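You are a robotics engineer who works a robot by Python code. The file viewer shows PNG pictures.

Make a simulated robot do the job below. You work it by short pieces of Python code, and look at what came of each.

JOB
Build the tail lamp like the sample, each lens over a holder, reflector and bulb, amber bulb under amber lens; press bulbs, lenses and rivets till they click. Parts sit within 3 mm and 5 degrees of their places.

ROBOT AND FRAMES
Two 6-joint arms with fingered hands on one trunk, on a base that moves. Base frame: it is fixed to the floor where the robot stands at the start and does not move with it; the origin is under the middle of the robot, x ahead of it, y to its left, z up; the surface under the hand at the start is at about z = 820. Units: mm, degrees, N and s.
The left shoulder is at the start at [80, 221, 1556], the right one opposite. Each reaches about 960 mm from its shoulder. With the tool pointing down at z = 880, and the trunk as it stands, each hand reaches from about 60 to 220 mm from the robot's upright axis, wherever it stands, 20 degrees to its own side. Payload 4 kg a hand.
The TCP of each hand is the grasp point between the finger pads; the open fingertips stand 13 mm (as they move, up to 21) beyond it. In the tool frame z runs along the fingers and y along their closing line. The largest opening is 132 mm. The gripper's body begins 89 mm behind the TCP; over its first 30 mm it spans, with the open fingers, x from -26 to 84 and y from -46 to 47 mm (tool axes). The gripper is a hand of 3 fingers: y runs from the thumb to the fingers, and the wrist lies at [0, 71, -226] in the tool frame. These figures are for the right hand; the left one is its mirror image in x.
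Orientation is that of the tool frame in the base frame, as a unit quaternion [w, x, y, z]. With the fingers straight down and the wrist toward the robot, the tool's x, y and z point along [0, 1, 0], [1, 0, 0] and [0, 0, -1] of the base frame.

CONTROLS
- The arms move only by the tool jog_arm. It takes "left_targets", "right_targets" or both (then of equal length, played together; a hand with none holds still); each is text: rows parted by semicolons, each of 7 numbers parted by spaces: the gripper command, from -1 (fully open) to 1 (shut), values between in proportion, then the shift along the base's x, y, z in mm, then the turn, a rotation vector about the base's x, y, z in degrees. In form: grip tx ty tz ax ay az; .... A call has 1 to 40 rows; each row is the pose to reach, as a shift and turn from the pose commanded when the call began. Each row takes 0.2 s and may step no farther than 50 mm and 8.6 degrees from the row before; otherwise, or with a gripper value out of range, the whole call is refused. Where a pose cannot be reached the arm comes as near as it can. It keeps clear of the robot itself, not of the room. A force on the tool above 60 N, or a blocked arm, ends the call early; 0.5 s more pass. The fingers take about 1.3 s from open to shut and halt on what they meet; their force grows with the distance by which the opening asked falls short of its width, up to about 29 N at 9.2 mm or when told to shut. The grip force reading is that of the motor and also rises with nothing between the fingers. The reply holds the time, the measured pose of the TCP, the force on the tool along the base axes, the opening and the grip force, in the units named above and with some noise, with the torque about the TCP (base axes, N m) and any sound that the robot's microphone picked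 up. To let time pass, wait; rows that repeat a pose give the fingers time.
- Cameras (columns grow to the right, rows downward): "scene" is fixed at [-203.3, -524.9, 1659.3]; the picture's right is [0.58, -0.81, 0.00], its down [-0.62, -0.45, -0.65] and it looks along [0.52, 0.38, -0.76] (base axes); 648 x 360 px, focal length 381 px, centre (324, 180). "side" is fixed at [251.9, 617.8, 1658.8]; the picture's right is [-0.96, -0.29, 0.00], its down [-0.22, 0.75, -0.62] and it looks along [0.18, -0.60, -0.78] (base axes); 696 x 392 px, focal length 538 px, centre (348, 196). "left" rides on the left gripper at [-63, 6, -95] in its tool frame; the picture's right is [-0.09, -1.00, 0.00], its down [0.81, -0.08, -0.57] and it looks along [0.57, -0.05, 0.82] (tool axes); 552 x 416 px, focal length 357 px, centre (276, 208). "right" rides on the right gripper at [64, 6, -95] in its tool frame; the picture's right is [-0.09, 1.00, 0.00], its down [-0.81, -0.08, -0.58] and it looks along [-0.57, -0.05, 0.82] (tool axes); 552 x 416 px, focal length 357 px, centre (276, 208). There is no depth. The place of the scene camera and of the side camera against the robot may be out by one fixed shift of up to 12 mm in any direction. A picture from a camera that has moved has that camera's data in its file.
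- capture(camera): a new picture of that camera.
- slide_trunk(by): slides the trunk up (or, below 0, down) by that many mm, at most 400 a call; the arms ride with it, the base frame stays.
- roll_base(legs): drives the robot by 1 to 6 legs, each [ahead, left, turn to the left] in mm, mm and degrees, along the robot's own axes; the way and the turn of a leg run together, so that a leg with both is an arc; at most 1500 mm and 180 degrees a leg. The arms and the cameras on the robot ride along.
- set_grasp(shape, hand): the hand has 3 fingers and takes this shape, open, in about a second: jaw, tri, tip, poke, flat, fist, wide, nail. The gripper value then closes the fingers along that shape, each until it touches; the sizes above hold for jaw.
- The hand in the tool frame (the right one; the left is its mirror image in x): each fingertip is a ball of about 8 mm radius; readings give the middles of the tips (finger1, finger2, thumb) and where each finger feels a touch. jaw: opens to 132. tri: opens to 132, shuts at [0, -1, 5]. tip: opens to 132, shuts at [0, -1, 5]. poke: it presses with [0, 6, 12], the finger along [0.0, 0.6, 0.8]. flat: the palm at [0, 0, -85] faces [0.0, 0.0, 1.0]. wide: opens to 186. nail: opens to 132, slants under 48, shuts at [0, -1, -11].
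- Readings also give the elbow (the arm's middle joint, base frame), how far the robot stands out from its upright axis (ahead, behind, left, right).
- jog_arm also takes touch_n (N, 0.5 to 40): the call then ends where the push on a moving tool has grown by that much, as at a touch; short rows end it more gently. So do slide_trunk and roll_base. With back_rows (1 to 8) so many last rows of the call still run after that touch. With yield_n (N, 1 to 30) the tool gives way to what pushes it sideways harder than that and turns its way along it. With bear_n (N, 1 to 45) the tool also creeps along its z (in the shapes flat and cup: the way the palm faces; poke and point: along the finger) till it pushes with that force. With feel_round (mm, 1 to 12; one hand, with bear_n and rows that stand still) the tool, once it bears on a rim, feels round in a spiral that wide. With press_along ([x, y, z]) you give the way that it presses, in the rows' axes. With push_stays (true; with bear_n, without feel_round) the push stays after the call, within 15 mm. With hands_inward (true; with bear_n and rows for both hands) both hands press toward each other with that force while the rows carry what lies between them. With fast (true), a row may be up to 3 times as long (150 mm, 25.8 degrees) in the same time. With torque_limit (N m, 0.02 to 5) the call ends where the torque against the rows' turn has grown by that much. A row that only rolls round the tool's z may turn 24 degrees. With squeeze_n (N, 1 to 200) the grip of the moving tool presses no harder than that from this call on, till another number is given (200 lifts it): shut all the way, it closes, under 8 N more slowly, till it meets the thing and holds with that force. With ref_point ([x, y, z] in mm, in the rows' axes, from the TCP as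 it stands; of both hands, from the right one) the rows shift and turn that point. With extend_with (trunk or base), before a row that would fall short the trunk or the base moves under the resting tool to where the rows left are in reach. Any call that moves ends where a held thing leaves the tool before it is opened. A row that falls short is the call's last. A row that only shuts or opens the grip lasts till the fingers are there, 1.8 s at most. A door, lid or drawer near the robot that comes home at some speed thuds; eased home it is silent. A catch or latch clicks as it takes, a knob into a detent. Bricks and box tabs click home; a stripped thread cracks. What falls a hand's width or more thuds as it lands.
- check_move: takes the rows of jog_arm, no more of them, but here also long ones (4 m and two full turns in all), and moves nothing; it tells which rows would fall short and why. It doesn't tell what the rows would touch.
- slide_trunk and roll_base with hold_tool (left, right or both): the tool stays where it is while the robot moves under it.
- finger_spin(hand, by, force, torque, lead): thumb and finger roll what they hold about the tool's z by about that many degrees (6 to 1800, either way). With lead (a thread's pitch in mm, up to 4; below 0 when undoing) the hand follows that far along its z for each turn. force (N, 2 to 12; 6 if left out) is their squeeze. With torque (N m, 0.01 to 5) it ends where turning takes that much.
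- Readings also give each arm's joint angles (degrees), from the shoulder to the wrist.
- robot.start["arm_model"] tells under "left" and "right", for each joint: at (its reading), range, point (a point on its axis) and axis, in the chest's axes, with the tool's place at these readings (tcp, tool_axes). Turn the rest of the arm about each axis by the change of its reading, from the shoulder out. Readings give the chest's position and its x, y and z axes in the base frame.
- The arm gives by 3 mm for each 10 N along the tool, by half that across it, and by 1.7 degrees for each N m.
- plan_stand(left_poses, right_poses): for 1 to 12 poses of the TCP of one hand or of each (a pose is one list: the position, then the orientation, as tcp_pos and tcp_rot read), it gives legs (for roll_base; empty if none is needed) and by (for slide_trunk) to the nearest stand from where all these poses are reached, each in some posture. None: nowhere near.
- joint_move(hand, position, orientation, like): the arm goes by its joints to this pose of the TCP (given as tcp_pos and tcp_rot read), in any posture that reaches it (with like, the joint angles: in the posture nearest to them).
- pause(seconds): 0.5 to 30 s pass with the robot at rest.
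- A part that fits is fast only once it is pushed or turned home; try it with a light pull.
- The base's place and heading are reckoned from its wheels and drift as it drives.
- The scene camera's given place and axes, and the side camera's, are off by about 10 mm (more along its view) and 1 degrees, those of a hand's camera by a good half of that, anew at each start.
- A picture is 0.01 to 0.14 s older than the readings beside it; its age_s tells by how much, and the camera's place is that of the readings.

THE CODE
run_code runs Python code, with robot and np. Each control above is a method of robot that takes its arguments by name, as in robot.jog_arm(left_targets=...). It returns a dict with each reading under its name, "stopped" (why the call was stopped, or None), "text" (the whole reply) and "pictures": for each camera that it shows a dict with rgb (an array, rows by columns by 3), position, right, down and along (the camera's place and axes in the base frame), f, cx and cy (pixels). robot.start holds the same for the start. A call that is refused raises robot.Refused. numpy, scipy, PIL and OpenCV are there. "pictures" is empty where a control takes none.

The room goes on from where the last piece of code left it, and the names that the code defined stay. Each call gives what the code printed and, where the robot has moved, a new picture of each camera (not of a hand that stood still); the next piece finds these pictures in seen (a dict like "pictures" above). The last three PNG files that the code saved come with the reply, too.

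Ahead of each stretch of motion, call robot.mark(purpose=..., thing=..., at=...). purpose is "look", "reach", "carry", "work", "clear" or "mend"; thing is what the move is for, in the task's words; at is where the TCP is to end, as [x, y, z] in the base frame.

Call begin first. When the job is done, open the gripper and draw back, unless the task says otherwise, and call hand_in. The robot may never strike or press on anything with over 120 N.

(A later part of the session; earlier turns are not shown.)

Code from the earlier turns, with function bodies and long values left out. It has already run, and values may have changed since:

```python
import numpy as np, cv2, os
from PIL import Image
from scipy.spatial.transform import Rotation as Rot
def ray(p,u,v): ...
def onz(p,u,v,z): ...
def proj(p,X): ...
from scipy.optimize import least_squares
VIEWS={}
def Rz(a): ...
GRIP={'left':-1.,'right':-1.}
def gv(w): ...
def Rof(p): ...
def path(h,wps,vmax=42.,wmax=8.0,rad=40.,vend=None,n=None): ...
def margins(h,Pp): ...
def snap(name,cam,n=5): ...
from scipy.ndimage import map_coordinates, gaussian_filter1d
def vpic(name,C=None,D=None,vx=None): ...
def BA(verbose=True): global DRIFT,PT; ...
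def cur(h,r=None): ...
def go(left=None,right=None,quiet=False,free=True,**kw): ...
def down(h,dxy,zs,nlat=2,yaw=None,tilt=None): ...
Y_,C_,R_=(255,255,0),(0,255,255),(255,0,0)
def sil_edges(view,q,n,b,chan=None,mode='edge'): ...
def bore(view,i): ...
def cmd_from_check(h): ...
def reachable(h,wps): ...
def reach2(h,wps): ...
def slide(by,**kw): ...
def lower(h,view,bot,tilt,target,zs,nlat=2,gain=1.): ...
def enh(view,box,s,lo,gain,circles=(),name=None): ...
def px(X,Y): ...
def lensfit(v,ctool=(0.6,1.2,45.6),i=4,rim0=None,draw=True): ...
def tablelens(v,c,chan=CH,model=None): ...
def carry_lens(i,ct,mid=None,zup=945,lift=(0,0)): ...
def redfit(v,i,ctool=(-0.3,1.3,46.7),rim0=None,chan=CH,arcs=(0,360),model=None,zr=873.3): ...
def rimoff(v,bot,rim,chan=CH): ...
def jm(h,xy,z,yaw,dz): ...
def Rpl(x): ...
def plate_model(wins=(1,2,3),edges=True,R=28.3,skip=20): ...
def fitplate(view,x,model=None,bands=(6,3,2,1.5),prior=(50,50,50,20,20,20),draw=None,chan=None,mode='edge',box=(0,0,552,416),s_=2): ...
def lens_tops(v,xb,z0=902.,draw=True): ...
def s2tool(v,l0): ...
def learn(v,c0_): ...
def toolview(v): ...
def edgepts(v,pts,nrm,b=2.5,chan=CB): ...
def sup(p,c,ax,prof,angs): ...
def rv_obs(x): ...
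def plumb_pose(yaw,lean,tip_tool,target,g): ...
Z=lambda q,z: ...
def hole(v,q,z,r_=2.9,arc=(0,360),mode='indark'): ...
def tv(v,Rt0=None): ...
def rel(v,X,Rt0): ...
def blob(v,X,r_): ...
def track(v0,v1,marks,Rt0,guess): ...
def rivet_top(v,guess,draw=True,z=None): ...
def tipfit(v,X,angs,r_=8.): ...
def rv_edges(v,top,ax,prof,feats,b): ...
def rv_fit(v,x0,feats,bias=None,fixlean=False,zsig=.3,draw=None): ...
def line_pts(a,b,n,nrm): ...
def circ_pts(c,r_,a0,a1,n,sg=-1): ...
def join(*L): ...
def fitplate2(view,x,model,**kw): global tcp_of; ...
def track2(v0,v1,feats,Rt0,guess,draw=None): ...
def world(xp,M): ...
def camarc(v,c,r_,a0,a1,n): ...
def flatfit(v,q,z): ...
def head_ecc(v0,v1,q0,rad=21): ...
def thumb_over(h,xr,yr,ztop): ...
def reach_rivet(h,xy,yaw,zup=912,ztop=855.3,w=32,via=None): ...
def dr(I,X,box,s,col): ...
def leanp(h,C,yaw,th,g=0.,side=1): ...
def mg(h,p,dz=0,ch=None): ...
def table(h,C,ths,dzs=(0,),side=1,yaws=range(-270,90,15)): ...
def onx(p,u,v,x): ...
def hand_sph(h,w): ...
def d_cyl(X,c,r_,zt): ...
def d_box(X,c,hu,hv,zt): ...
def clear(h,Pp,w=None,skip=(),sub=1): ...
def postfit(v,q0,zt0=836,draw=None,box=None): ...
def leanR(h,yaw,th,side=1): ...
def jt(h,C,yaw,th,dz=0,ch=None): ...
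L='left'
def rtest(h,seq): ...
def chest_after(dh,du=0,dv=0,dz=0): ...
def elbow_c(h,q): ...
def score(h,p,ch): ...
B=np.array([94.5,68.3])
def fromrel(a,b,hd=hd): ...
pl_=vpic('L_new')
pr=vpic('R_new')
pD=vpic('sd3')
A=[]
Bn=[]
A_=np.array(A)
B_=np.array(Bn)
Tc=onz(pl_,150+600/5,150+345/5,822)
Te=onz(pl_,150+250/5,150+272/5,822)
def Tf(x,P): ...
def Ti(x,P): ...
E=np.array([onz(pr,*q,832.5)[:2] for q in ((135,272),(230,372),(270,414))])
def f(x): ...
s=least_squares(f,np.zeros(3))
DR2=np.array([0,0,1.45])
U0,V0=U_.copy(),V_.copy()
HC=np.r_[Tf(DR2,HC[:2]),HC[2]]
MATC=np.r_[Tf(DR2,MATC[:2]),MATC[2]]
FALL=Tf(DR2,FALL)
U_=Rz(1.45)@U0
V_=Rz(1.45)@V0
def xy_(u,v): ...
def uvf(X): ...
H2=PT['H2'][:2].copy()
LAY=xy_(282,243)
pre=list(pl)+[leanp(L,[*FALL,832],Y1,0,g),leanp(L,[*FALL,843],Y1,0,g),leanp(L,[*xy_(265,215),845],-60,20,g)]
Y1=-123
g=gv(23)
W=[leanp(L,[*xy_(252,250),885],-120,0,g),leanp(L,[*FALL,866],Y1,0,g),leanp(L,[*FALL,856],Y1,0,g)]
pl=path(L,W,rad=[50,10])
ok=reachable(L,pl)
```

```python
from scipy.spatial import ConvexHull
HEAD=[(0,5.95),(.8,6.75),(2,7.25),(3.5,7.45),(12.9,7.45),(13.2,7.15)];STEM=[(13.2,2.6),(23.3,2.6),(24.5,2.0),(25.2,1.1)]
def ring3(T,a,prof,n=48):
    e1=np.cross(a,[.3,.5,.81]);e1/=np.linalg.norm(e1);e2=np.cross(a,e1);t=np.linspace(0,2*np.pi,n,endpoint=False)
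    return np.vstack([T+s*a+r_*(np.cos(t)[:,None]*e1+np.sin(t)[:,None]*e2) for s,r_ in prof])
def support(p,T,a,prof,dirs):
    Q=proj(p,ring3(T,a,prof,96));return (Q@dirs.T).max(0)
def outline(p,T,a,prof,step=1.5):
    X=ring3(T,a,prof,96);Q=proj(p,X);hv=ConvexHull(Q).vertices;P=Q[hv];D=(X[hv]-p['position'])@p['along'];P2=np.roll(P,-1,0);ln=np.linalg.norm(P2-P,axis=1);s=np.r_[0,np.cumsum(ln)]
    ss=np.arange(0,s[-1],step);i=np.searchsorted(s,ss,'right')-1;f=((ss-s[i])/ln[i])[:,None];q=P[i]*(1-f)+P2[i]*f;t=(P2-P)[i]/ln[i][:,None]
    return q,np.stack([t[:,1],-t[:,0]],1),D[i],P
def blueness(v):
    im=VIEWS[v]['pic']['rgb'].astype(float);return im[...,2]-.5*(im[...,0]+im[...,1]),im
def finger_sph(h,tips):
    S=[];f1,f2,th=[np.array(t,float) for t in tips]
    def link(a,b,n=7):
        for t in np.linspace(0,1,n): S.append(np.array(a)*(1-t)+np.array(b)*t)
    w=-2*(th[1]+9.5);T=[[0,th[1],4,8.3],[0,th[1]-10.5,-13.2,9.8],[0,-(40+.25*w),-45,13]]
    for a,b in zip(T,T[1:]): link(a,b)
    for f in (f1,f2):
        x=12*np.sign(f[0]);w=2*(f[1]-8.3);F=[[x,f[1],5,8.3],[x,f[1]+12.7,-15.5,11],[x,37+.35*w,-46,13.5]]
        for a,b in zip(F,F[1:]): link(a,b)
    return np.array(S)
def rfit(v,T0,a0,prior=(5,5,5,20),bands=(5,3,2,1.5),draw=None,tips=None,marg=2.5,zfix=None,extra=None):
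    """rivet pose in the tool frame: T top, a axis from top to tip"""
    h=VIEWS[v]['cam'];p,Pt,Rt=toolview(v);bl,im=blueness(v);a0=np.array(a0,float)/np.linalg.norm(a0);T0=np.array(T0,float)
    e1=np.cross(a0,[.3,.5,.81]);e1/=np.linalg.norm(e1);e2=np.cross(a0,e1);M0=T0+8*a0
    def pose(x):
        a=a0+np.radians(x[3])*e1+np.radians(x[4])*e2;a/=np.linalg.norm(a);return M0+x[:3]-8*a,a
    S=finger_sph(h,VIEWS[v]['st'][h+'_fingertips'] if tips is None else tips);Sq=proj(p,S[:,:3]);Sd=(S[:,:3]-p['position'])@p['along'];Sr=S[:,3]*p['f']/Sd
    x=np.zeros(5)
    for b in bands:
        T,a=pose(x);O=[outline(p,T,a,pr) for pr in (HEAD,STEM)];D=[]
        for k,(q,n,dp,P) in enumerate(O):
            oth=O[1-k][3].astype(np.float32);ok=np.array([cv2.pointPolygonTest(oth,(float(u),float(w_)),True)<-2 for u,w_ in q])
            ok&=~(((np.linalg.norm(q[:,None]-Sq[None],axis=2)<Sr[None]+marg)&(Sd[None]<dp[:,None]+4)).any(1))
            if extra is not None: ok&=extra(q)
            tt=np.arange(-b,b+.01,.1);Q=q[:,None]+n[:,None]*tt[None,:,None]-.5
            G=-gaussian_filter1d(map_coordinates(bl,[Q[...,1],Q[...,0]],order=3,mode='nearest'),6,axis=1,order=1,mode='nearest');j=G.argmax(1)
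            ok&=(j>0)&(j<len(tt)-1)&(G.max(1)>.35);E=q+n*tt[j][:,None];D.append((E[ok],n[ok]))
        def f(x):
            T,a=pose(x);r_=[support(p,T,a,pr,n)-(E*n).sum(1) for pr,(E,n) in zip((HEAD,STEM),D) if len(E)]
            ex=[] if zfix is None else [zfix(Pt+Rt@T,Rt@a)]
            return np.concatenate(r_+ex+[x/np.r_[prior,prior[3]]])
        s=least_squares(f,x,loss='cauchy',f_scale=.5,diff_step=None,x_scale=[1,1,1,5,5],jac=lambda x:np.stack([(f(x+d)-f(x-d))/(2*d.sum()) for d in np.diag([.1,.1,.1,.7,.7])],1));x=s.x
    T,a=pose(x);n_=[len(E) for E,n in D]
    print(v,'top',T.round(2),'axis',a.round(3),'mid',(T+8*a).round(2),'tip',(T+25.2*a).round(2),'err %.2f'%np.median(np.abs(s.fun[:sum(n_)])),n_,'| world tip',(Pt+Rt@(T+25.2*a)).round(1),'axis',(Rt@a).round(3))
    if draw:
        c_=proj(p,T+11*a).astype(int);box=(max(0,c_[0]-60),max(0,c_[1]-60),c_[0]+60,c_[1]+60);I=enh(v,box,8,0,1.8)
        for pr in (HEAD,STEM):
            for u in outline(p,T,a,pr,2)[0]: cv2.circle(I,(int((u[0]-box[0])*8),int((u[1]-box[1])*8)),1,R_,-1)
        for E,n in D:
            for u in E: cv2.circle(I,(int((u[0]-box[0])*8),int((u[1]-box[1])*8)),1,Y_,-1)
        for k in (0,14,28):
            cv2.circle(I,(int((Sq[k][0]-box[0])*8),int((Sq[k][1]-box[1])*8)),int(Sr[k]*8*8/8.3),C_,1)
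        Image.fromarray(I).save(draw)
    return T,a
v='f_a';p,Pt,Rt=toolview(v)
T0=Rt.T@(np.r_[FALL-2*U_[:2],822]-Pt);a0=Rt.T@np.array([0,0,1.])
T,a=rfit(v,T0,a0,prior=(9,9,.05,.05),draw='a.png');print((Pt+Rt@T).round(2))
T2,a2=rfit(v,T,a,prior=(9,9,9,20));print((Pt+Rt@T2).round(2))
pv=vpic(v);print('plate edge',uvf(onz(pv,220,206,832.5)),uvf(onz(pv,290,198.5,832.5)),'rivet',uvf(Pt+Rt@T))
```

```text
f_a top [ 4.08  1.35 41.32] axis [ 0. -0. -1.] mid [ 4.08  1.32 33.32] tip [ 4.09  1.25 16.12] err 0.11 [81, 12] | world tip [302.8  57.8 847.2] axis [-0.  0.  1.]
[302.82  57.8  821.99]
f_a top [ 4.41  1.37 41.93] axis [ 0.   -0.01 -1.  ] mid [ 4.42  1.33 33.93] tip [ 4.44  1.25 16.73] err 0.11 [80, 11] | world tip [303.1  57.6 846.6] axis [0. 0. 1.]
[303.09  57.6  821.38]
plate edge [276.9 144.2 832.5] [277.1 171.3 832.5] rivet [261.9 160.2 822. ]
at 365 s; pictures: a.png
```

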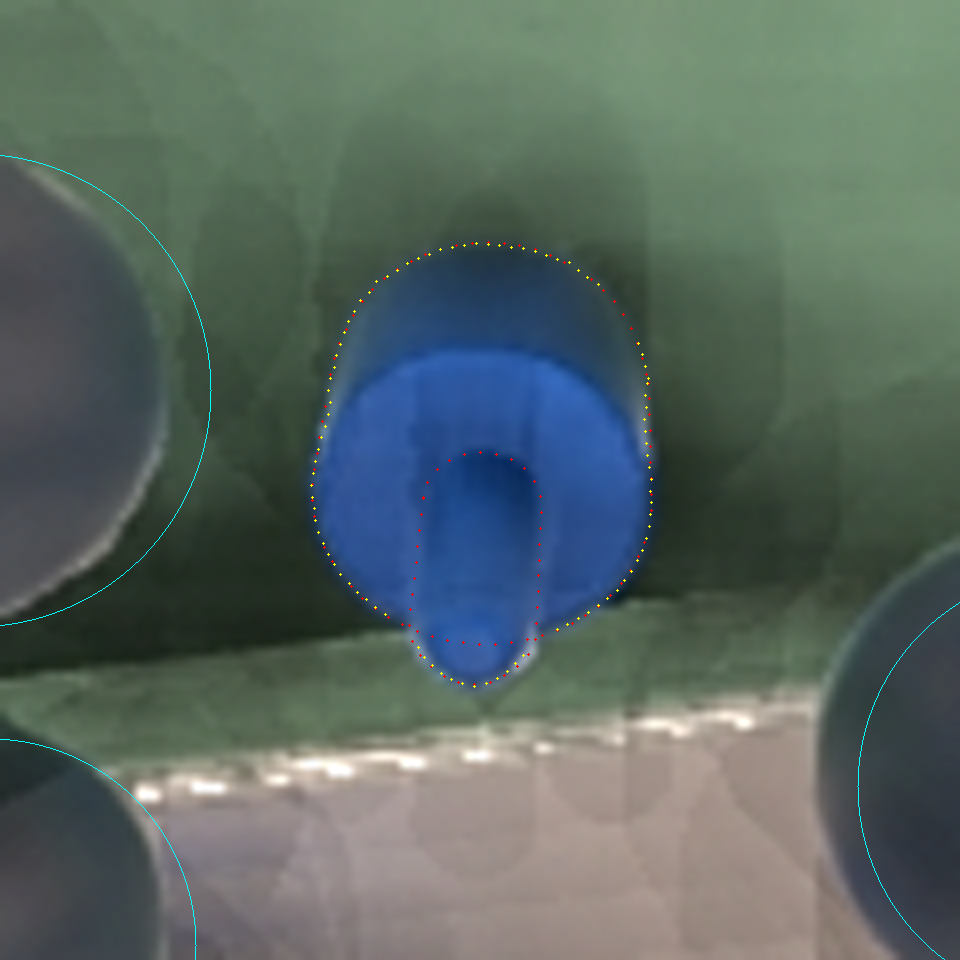

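```python
c=cur(L);d=Rof(c)@np.array([-1.75,0.6,0.])
pl=down(L,d[:2],c[2]-np.array([6,13,19.5,24,26.2,27.2]),nlat=2)
print(clear(L,pl,skip=('table',)))
r=go(left=pl,touch_n=2.5,free=False);print(r['left_fingertips'])
snap('f_b',L);v='f_b';p,Pt,Rt=toolview(v)
T,a=rfit(v,[6,.7,14.5],[0,0,-1],prior=(9,9,3,.05),draw='a.png');print((Pt+Rt@T).round(2))
def ballfit(v,q0,arc,r0):
    x=np.r_[q0,r0].astype(float);t=np.radians(np.arange(arc[0],arc[1],3.));n=np.stack([np.cos(t),np.sin(t)],1)
    for b in (5,3,2):
        E,ok=sil_edges(v,x[:2]+x[2]*n,n,b)
        x=least_squares(lambda x:np.r_[(np.linalg.norm(E-x[:2],axis=1)-x[2])[ok],(x[2]-r0)/1.],x,loss='cauchy',f_scale=.5).x
    return x
enh(v,(150,100,400,270),4,0,1.7,name='b.png')
```

```text
12:plate 9:plate 7:plate 6:plate 6:plate 6:plate
t=367.5 stopped=stopped in row 6 (left hand): the force on the tool changed by as much as was asked; the commanded pose now lies on the row's line, as far along as the tool got
  left est [ 298.9   61.4  833.9 -123.2   -0.1   -0.1] cmd [298.9  61.4 833.9] F [0.1, -0.6, 0.5] T [0.02, 0.0, -0.04] w 24.1 gf 0.0
   > left_touch: [-, -, [-1.9, -21.9, 14.0]]
   > stopped in row 6 (left hand): the force on the tool changed by as much as was asked; the commanded pose now lies on the row's line, as far along as the tool got
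[[-12.9, 18.5, 4.4], [12.1, 18.9, 5.0], [-0.7, -21.2, 4.0]]
f_b top [ 5.21  0.   13.61] axis [ 0. -0. -1.] mid [5.21 0.   5.61] tip [  5.21   0.   -11.59] err 0.20 [89, 25] | world tip [303.6  58.5 845.5] axis [-0.  0.  1.]
[303.67  58.44 820.32]
at 367 s; pictures: scene, left, side, a.png, b.png
```

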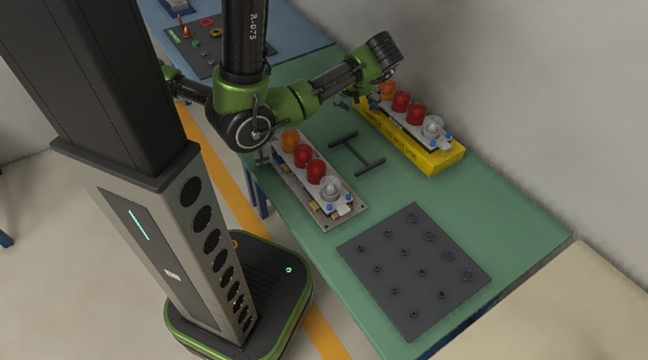

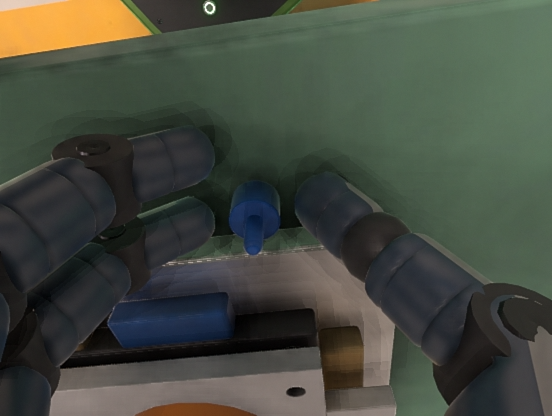

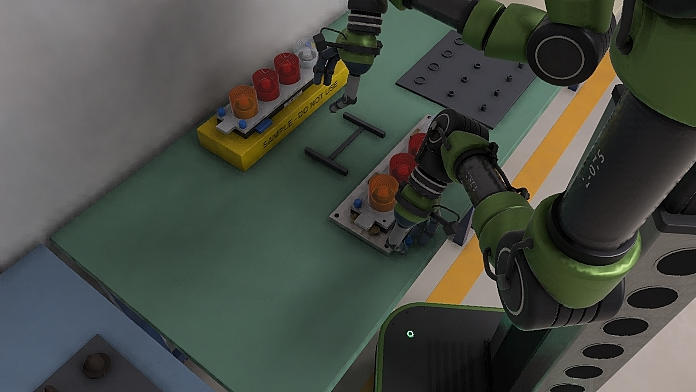

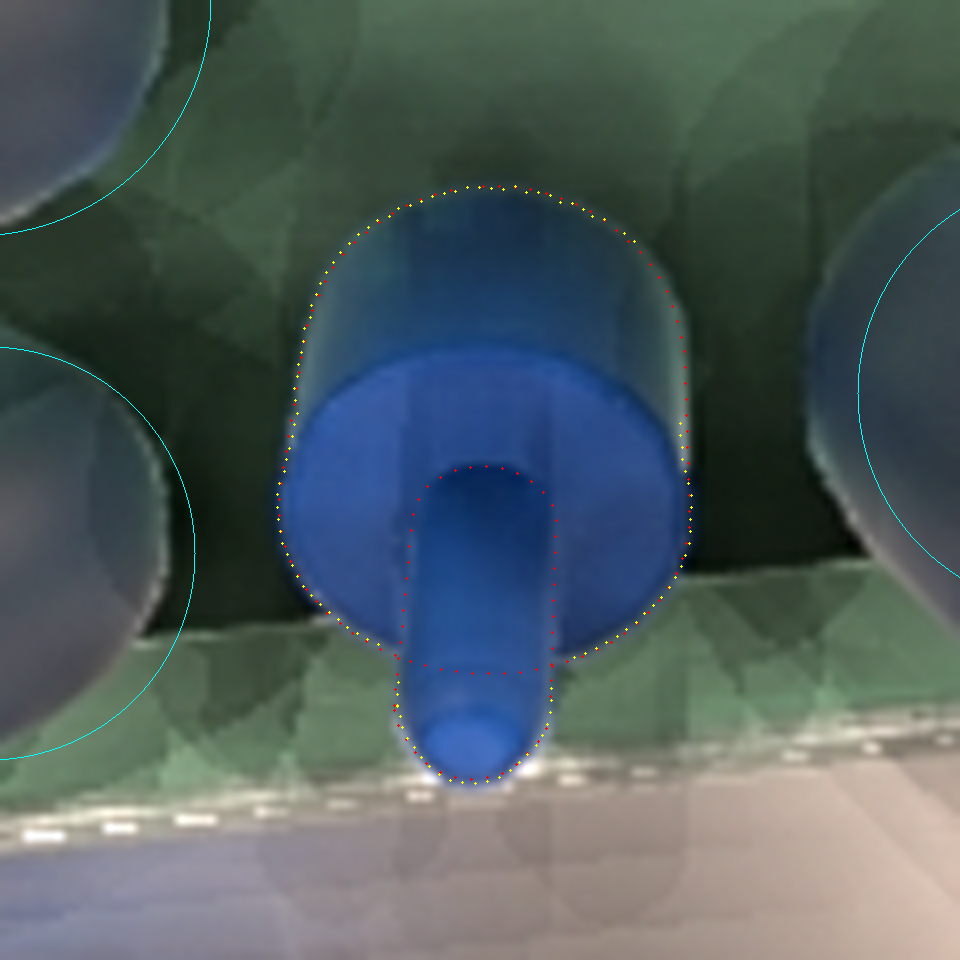

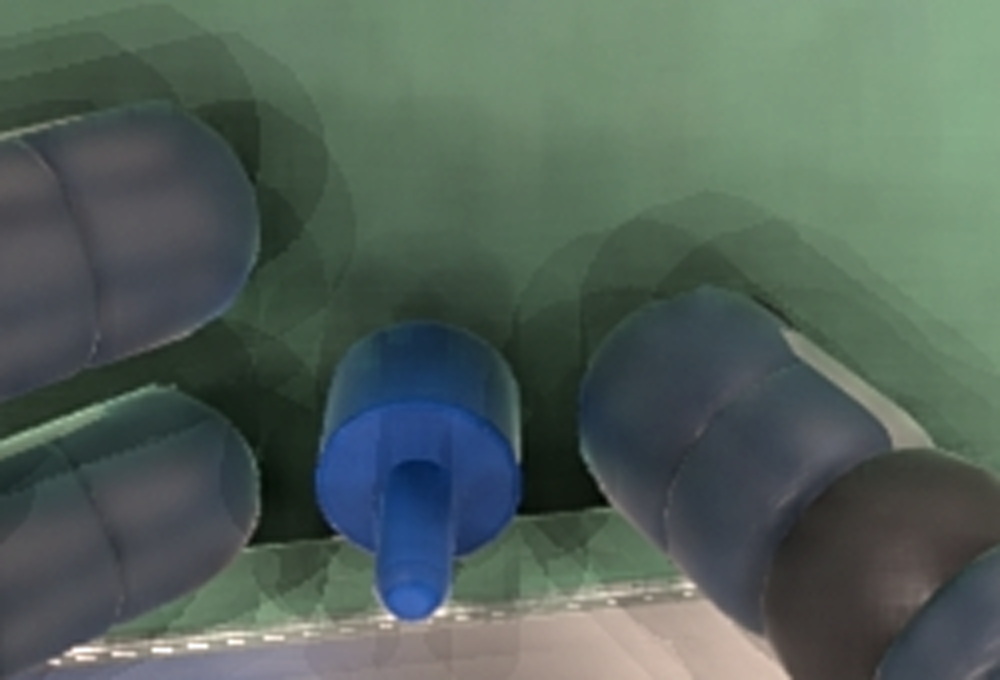

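```python
def onz_t(p,u,v_,z):
    o,d=ray(p,u,v_);return o+d*(z-o[2])/d[2]
I=enh(v,(150,100,400,270),4,0,1.7)
BL={}
for nm,q0,arc,r0,z in (('B',(186,155),(-70,65),28,5),('A',(189,222),(-65,50),25,5),('T',(321,203),(150,262),26,4)):
    x=ballfit(v,q0,arc,r0);X=onz_t(p,x[0],x[1],z);dd=(X-p['position'])@p['along'];BL[nm]=X
    print(nm,x.round(1),X.round(2),'r mm %.2f'%(x[2]*dd/p['f']))
    cv2.circle(I,(int((x[0]-150)*4),int((x[1]-100)*4)),int(x[2]*4),R_,1)
q=proj(p,T+9.2*a);cv2.circle(I,(int((q[0]-150)*4),int((q[1]-100)*4)),3,Y_,-1)
Image.fromarray(I).save('a.png');print('pinch middle',((BL['A']+BL['T'])/2).round(2),'head',(T+9.2*a).round(2))
```

```text
B [184.4 156.3  30.6] [-11.99  20.16   5.  ] r mm 8.22
A [190.8 223.1  24.6] [10.85 19.37  5.  ] r mm 7.52
T [325.1 203.9  30.9] [ -0.75 -20.1    4.  ] r mm 9.03
pinch middle [ 5.05 -0.36  4.5 ] head [5.21 0.   4.41]
at 367 s; pictures: a.png
```

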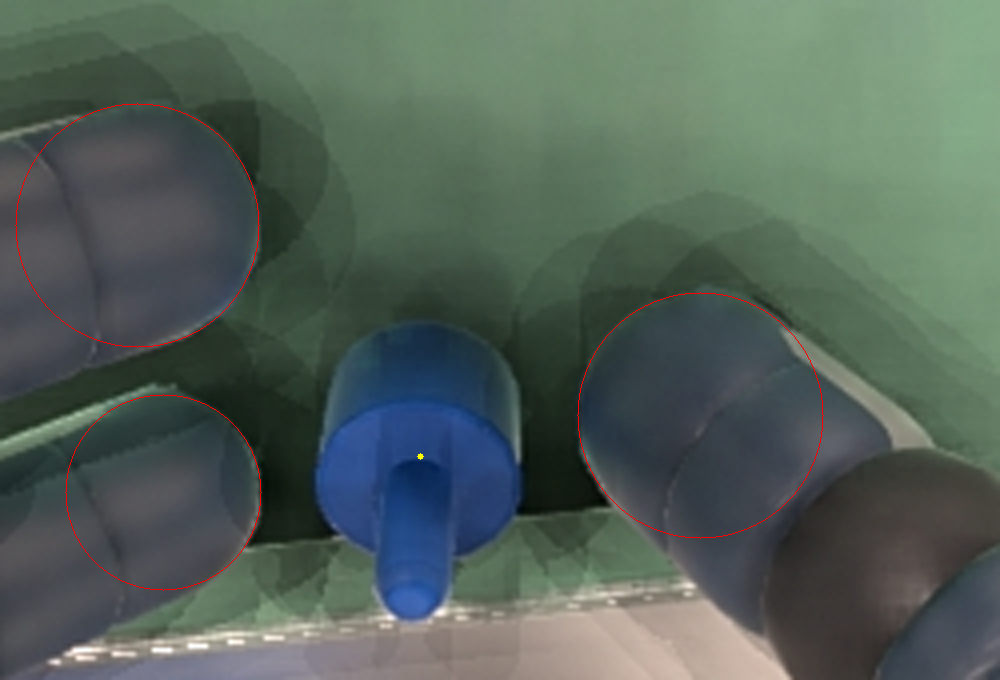

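```python
c=cur(L);e=c.copy();e[2]+=0.6;e[6]=gv(9.5)
r=go(left=[e],squeeze_n=3,free=False);print(r['left_fingertips'])
snap('f_c',L);v='f_c';p,Pt,Rt=toolview(v)
T,a=rfit(v,T,a,prior=(9,9,2,10),draw='a.png');print((Pt+Rt@T).round(2))
enh(v,(150,100,400,270),4,0,1.7,name='b.png')
```

```text
t=369.1 stopped=None
  left est [ 298.9   61.4  835.  -123.3   -0.    -0.1] cmd [298.9  61.4 834.5] F [0.8, 0.4, 0.0] T [0.0, 0.01, 0.0] w 12.0 gf 2.8
   > left_touch: [-, [8.7, 7.3, 5.3], [3.6, -5.6, 4.0]]
[[-11.7, 12.8, 4.2], [11.5, 12.6, 5.2], [-0.2, -14.4, 4.1]]
f_c top [ 6.    0.82 15.24] axis [ 0.03  0.01 -1.  ] mid [6.21 0.87 7.24] tip [ 6.68  0.98 -9.95] err 0.20 [59, 25] | world tip [303.9  57.1 845. ] axis [ 0.02 -0.02  1.  ]
[303.46  57.63 819.85]
at 369 s; pictures: scene, left, side, a.png, b.png
```

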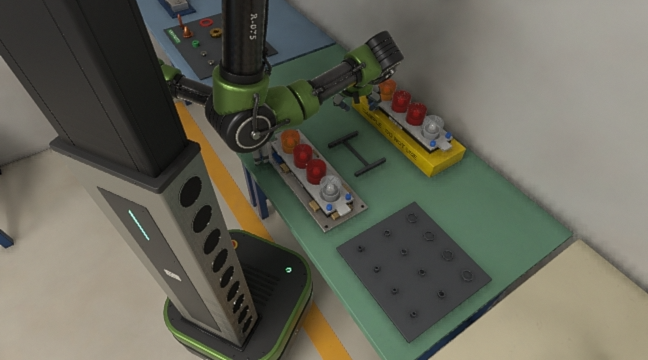

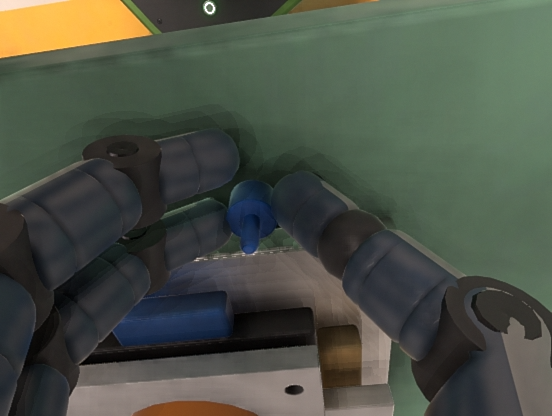

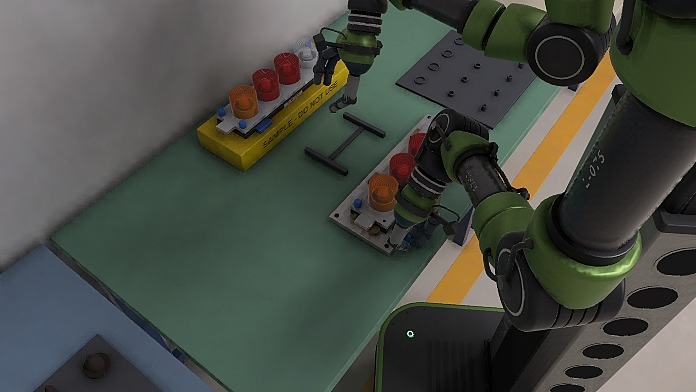

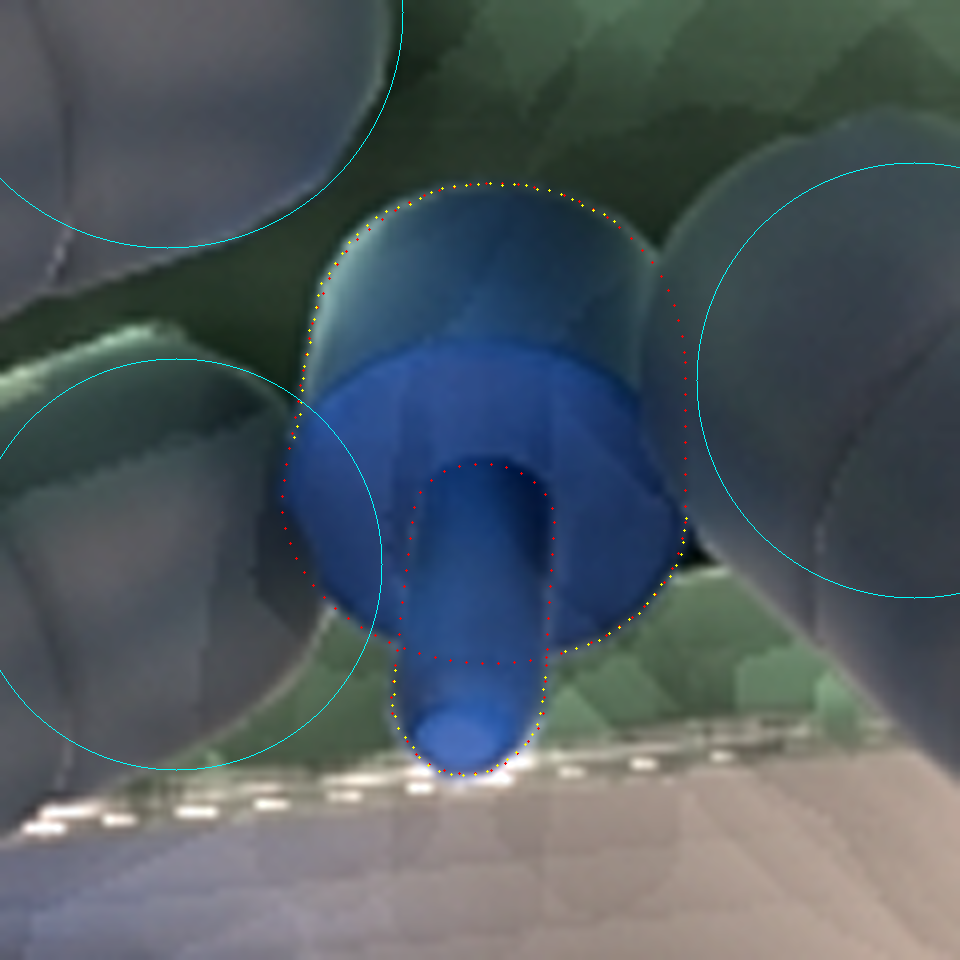

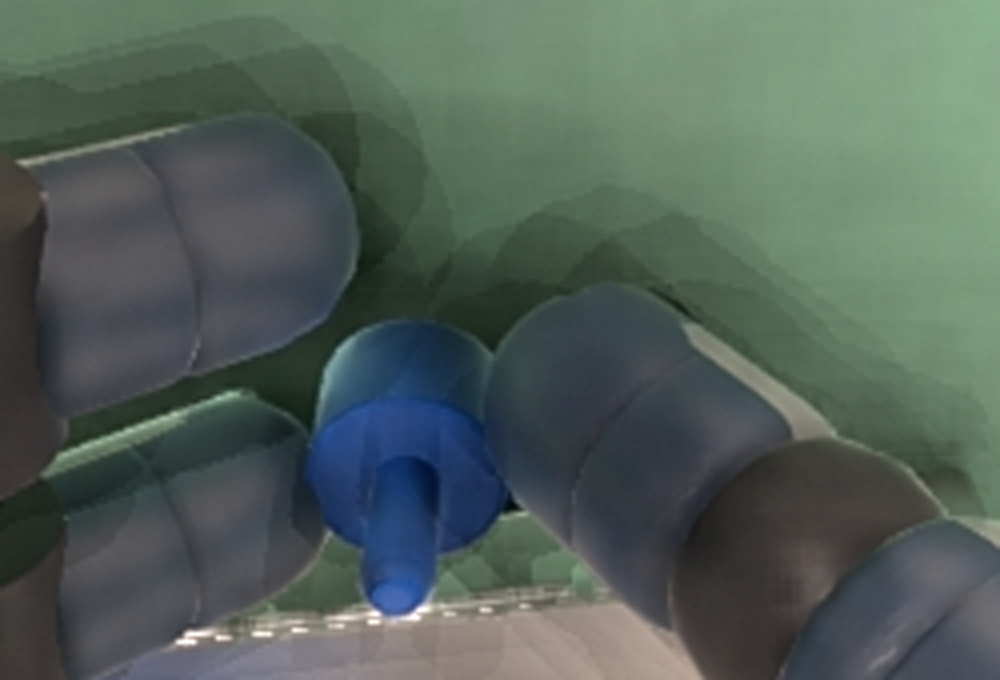

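```python
def tiltp(h,C,yaw,th,phi,g):
    p=np.array([0,0,0,yaw,-th*np.sin(np.radians(phi)),th*np.cos(np.radians(phi)),g]);p[:3]=np.array(C)-Rof(p)@np.array([6.,-0.5,4.5]);return p
g=GRIP[L];c0=cur(L);Y2=15;LAY=xy_(285,250)
W=[Z(c0,c0[2]+12),tiltp(L,[*xy_(266,205),850],-85,17,150,g),tiltp(L,[*xy_(280,243),848],-30,42,138,g),tiltp(L,[*LAY,838],Y2,65,Y2+113,g)]
pl=path(L,W,rad=[8,25,20],wmax=7.6)
st=[np.degrees(Rot.from_matrix(Rof(a)@Rof(b).T).magnitude()) for a,b in zip(pl,[c0]+list(pl))]
print(len(pl),np.round(st,1));print(margins(L,pl));print(clear(L,pl,12));print(reachable(L,pl))
print([uvf(q[:3]).round().tolist() for q in pl])
```

```text
23 [1.2 5.7 7.4 7.4 7.4 7.5 7.5 7.5 7.5 7.5 7.6 7.6 7.6 7.7 7.7 7.7 7.8 7.9
 7.9 7.9 7.6 4.5 1.5]
16/5 14/5 13/5 12/5 13/5 13/5 15/5 17/5 20/5 24/5 28/5 32/5 36/5 40/5 40/1 40/1 40/1 40/1 41/1 41/5 36/5 34/5 33/5
5:plate 4:plate 5:plate 8:plate 9:plate 8:brass 8:brass 12:brass 11:table 10:table 10:table 9:table 9:table 8:table 7:table 6:table 6:table 5:table 5:table 5:table 6:table 6:table 6:table
ok
[[257.0, 163.0, 844.0], [258.0, 169.0, 848.0], [258.0, 176.0, 849.0], [258.0, 183.0, 850.0], [259.0, 190.0, 851.0], [260.0, 196.0, 852.0], [261.0, 202.0, 852.0], [263.0, 207.0, 852.0], [265.0, 212.0, 853.0], [266.0, 217.0, 853.0], [268.0, 221.0, 853.0], [270.0, 226.0, 853.0], [272.0, 229.0, 852.0], [274.0, 233.0, 852.0], [276.0, 236.0, 852.0], [277.0, 239.0, 851.0], [278.0, 241.0, 850.0], [279.0, 243.0, 849.0], [280.0, 245.0, 848.0], [281.0, 246.0, 847.0], [282.0, 248.0, 846.0], [282.0, 249.0, 845.0], [283.0, 249.0, 845.0]]
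at 369 s; pictures: scene, side
```

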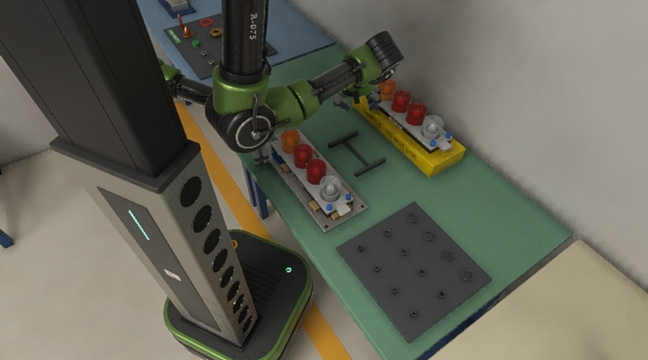

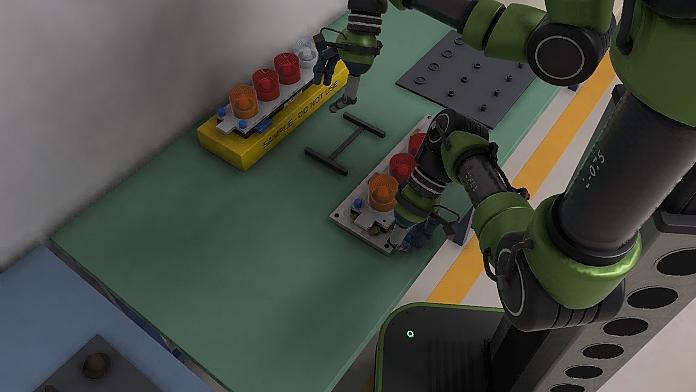

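```python
W=[Z(c0,c0[2]+17),tiltp(L,[*xy_(266,205),855],-85,17,150,g),tiltp(L,[*xy_(280,243),853],-30,42,138,g),tiltp(L,[*LAY,840],Y2,65,Y2+113,g)]
pl=path(L,W,rad=[8,25,20],wmax=7.8)
pl=np.vstack([[Z(c0,c0[2]+4)],pl])
st=[np.degrees(Rot.from_matrix(Rof(a_)@Rof(b_).T).magnitude()) for a_,b_ in zip(pl,[c0]+list(pl))]
ok=reachable(L,pl);print(len(pl),max(st),ok);print(clear(L,pl,12))
if ok=='ok' and max(st)<8.55:
    robot.mark(purpose='mend',thing='fallen rivet',at=[float(a_) for a_ in pl[-1][:3]-[0,0,8]])
    r=go(left=pl);print(r['left_fingertips'])
    snap('f_d',L);v='f_d';p,Pt,Rt=toolview(v)
    T,a=rfit(v,T,a,prior=(9,9,2,10),draw='a.png');print((Pt+Rt@T).round(2))
    enh(v,(0,0,552,416),2,0,1.5,name='b.png')
```

```text
24 7.928933884947379 ok
3:table 6:plate 8:plate 10:plate 12:plate 11:brass 8:brass 10:brass 13:brass 16:table 15:table 15:table 14:table 14:table 13:table 12:table 11:table 10:table 9:table 8:table 8:table 8:table 8:table 8:table
t=374.3 stopped=None
  left est [351.2 135.  847.8  15.  -51.5 -39.9] cmd [352.5 134.5 847.3] F [-0.3, 0.2, 0.3] T [-0.01, 0.03, -0.04] w 11.4 gf 2.8
   > left_touch: [-, [9.0, 7.5, 5.2], [3.3, -6.2, 3.4]]
[[-11.8, 11.3, 4.4], [11.5, 12.6, 5.2], [-0.3, -13.2, 3.3]]
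f_d top [ 6.02  0.31 15.6 ] axis [ 0.05  0.04 -1.  ] mid [6.42 0.62 7.61] tip [ 7.27  1.27 -9.55] err 0.13 [62, 26] | world tip [347.5 146.6 846.2] axis [-0.52  0.76  0.39]
[360.54 127.43 836.38]
at 374 s; pictures: scene, left, side, a.png, b.png
```

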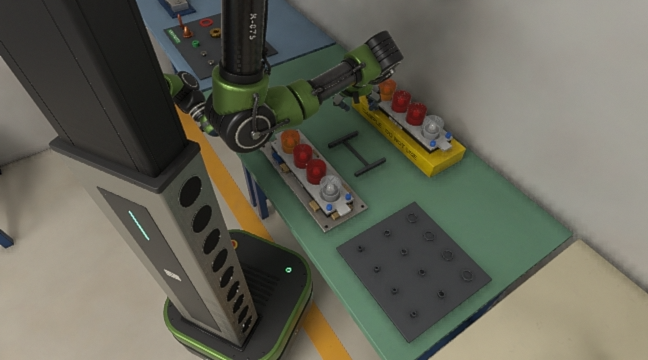

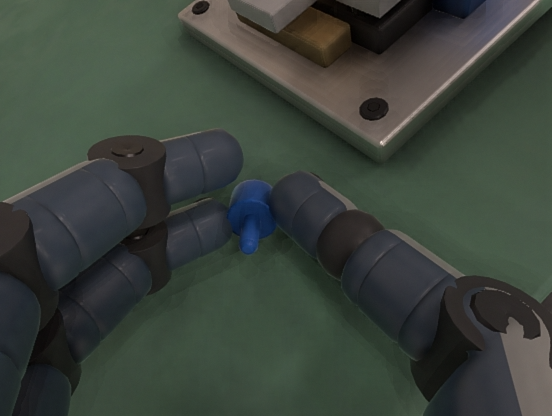

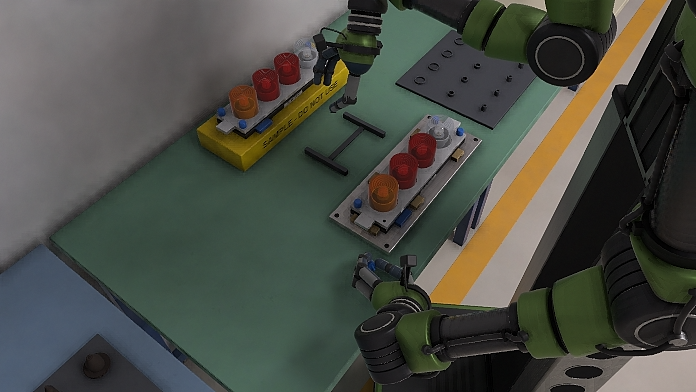

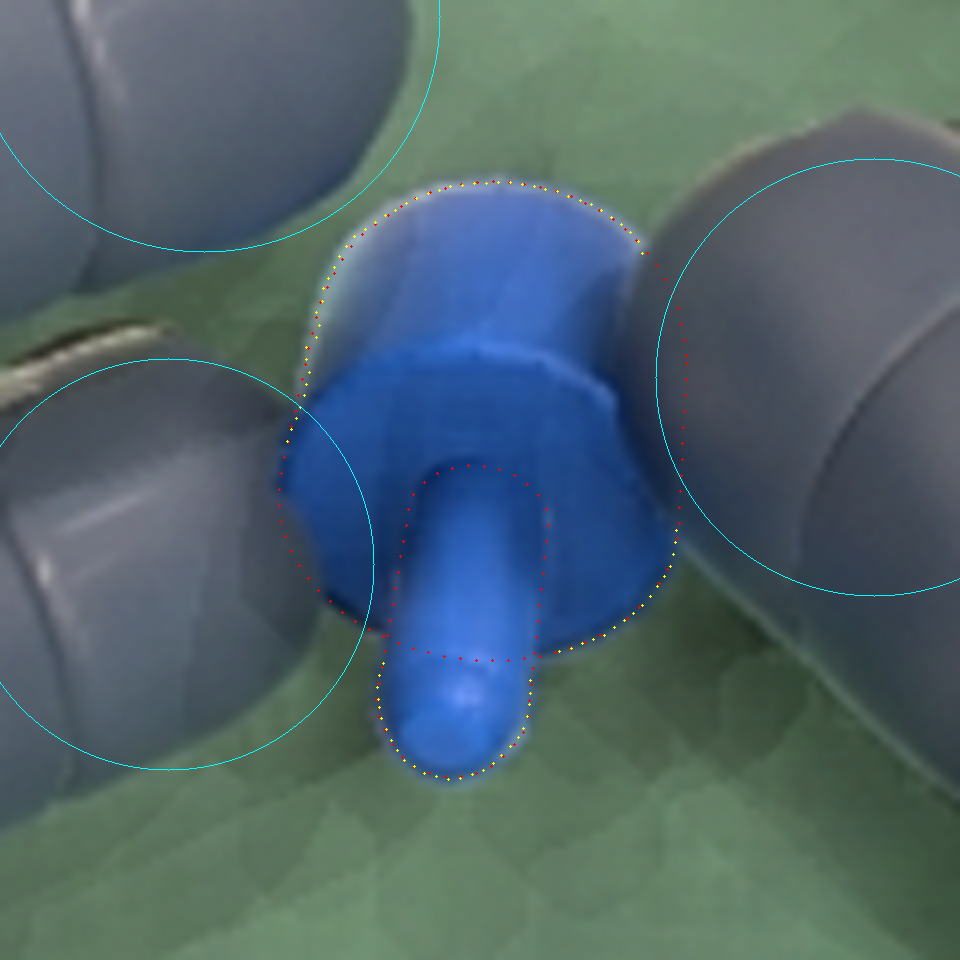

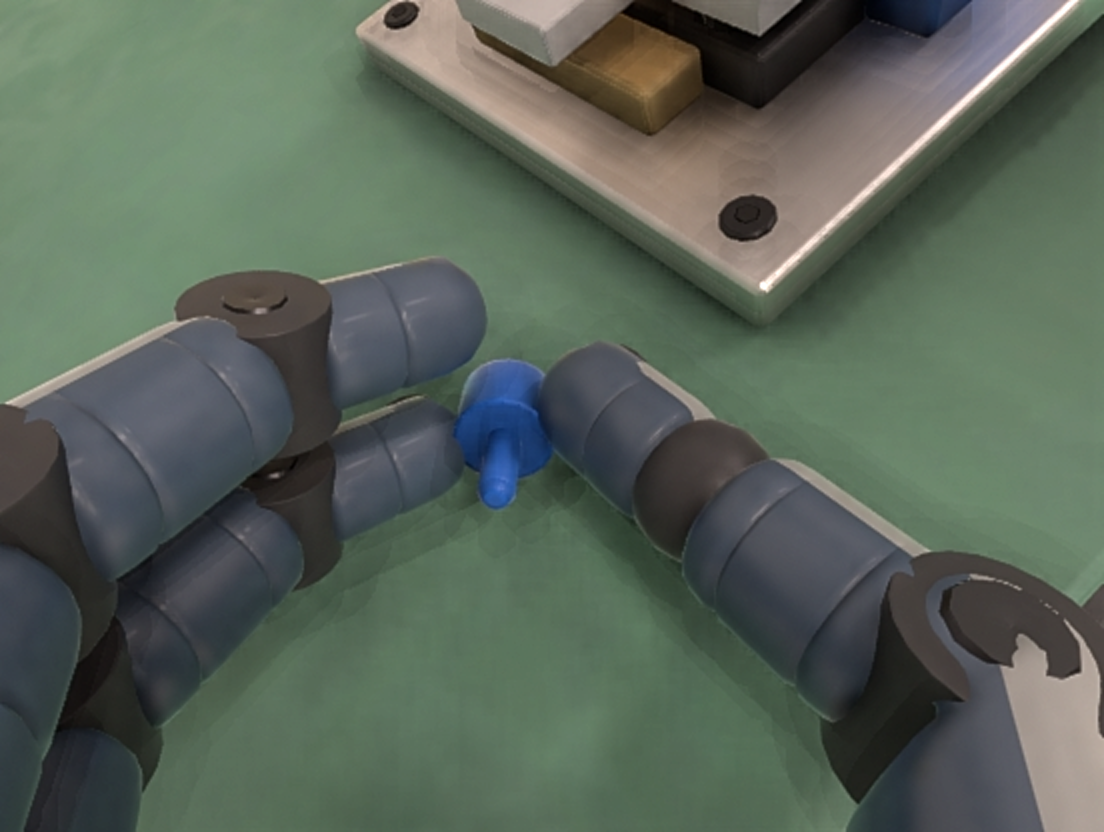

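```python
pv=vpic('f_d');print('F4 seen',onz(pv,374,108,833.6).round(1),PT['F4'].round(1),'F3',onz(pv,200,7.5,833.6).round(1),PT['F3'].round(1))
c=cur(L)
pl=down(L,(0,0),c[2]-np.array([3,5.8,7.4,8.4,9.3,10.2,11.0]))
r=go(left=pl,touch_n=2,free=False);print(r['left_fingertips'])
snap('f_e',L);v='f_e';p,Pt,Rt=toolview(v)
T,a=rfit(v,T,a,prior=(9,9,2,20),draw='a.png');print((Pt+Rt@T).round(2))
enh(v,(150,100,400,300),4,0,1.5,name='b.png')
```

```text
F4 seen [339.8  80.5 833.6] [339.6  81.5 833.8] F3 [449.2  41.8 833.6] [448.4  41.6 833.8]
t=375.9 stopped=None
  left est [351.8 134.6 837.5  15.  -51.5 -39.8] cmd [352.5 134.5 836.3] F [-0.1, 0.9, 0.0] T [0.01, -0.01, 0.0] w 11.2 gf 2.8
   > left_touch: [-, [9.2, 7.2, 4.9], [3.0, -5.6, 4.1]]
[[-11.8, 11.3, 4.4], [11.5, 12.6, 5.2], [-0.3, -13.2, 3.3]]
f_e top [ 5.91  0.25 15.5 ] axis [ 0.06  0.04 -1.  ] mid [6.35 0.58 7.52] tip [ 7.28  1.28 -9.64] err 0.11 [62, 26] | world tip [347.7 146.3 835.8] axis [-0.52  0.76  0.39]
[360.69 127.1  825.97]
at 376 s; pictures: scene, left, side, a.png, b.png
```

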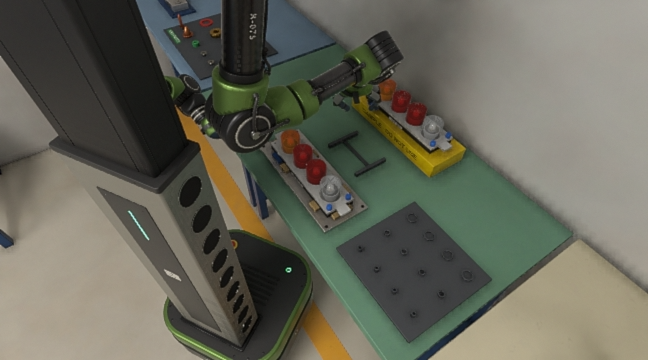

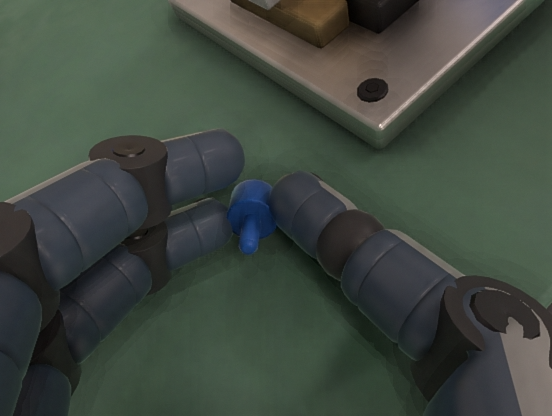

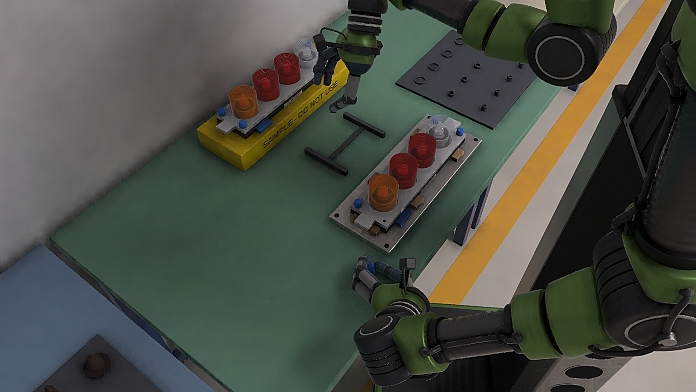

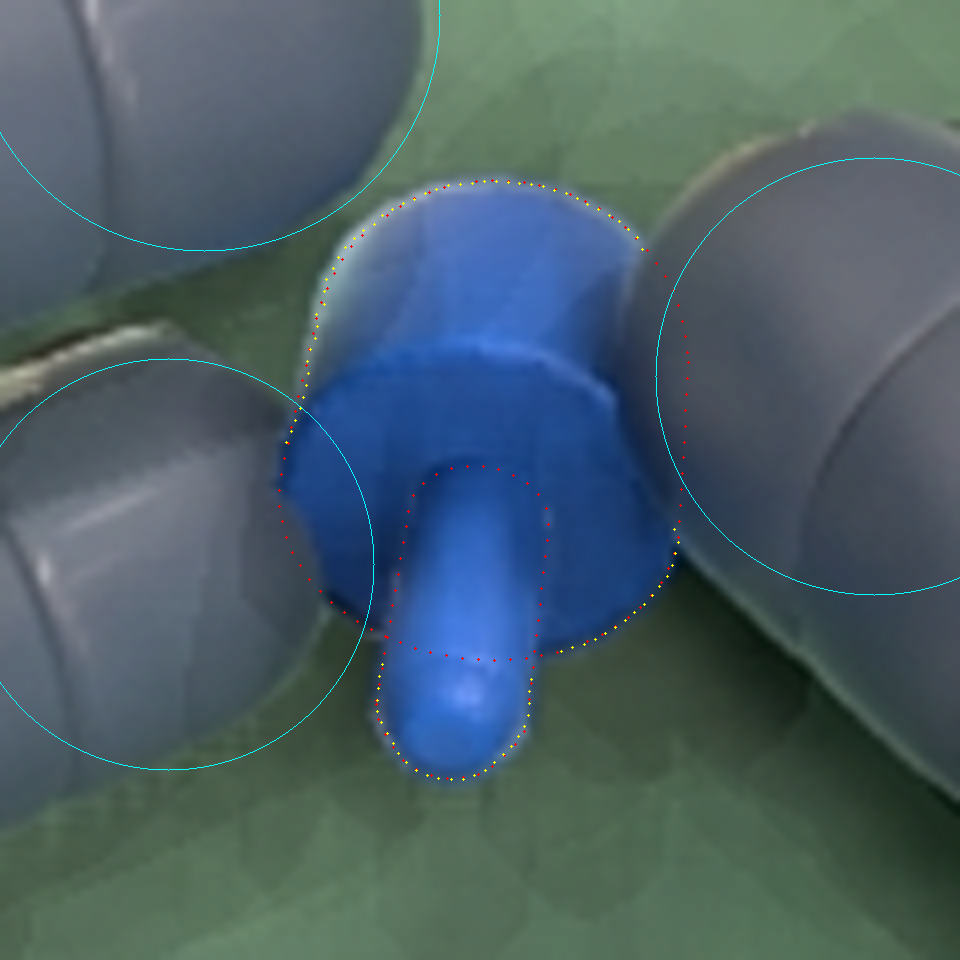

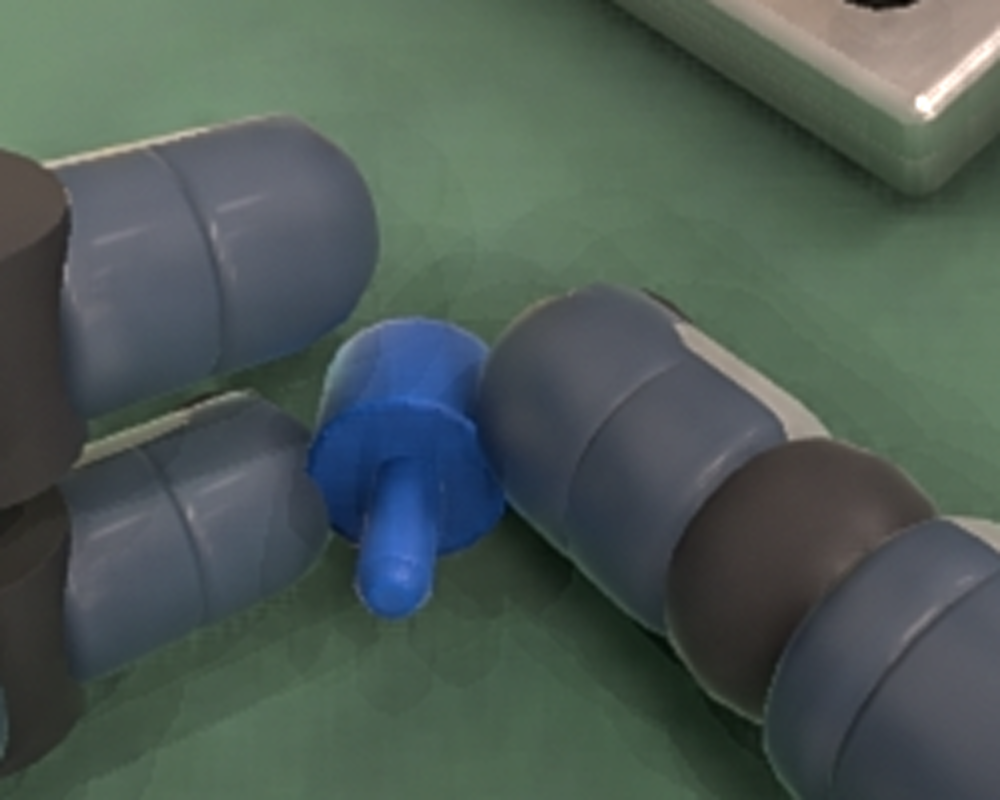

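```python
c=cur(L);P=[]
for w_,dz in ((14,0),(17,0.2),(20,0.6),(20,0.6),(20,0.6)):
    e=c.copy();e[6]=gv(w_);e[2]+=dz;P.append(e)
r=go(left=P,free=False);print(r['left_fingertips'])
snap('f_f',L);v='f_f';p,Pt,Rt=toolview(v)
enh(v,(150,100,400,300),4,0,1.5,name='b.png')
fdir=np.array([np.cos(np.radians(125)),np.sin(np.radians(125)),0])
T,a=rfit(v,Rt.T@(np.array([359.5,128.5,827.2])-Pt),Rt.T@fdir,prior=(9,9,9,20),bands=(8,5,3,2,1.5),draw='a.png');print((Pt+Rt@T).round(2))
```

```text
t=377.4 stopped=None
  left est [351.8 134.7 837.5  15.  -51.5 -39.8] cmd [352.5 134.5 836.9] F [-0.8, 0.2, 0.1] T [0.01, -0.01, 0.01] w 20.3 gf 0.0
   > left_mean force: [-0.01, -0.15, 0.14]
   > right_mean force: [-0.05, 0.03, 0.54]
[[-11.3, 17.9, 5.3], [11.9, 17.9, 5.0], [-0.8, -17.9, 3.7]]
f_f top [ 5.41  1.39 12.49] axis [ 0.47 -0.11 -0.88] mid [9.17 0.5  5.48] tip [17.24 -1.41 -9.58] err 0.10 [107, 48] | world tip [346.2 150.6 826.5] axis [-0.55  0.83 -0.06]
[359.96 129.51 828.06]
at 377 s; pictures: scene, left, side, b.png, a.png
```

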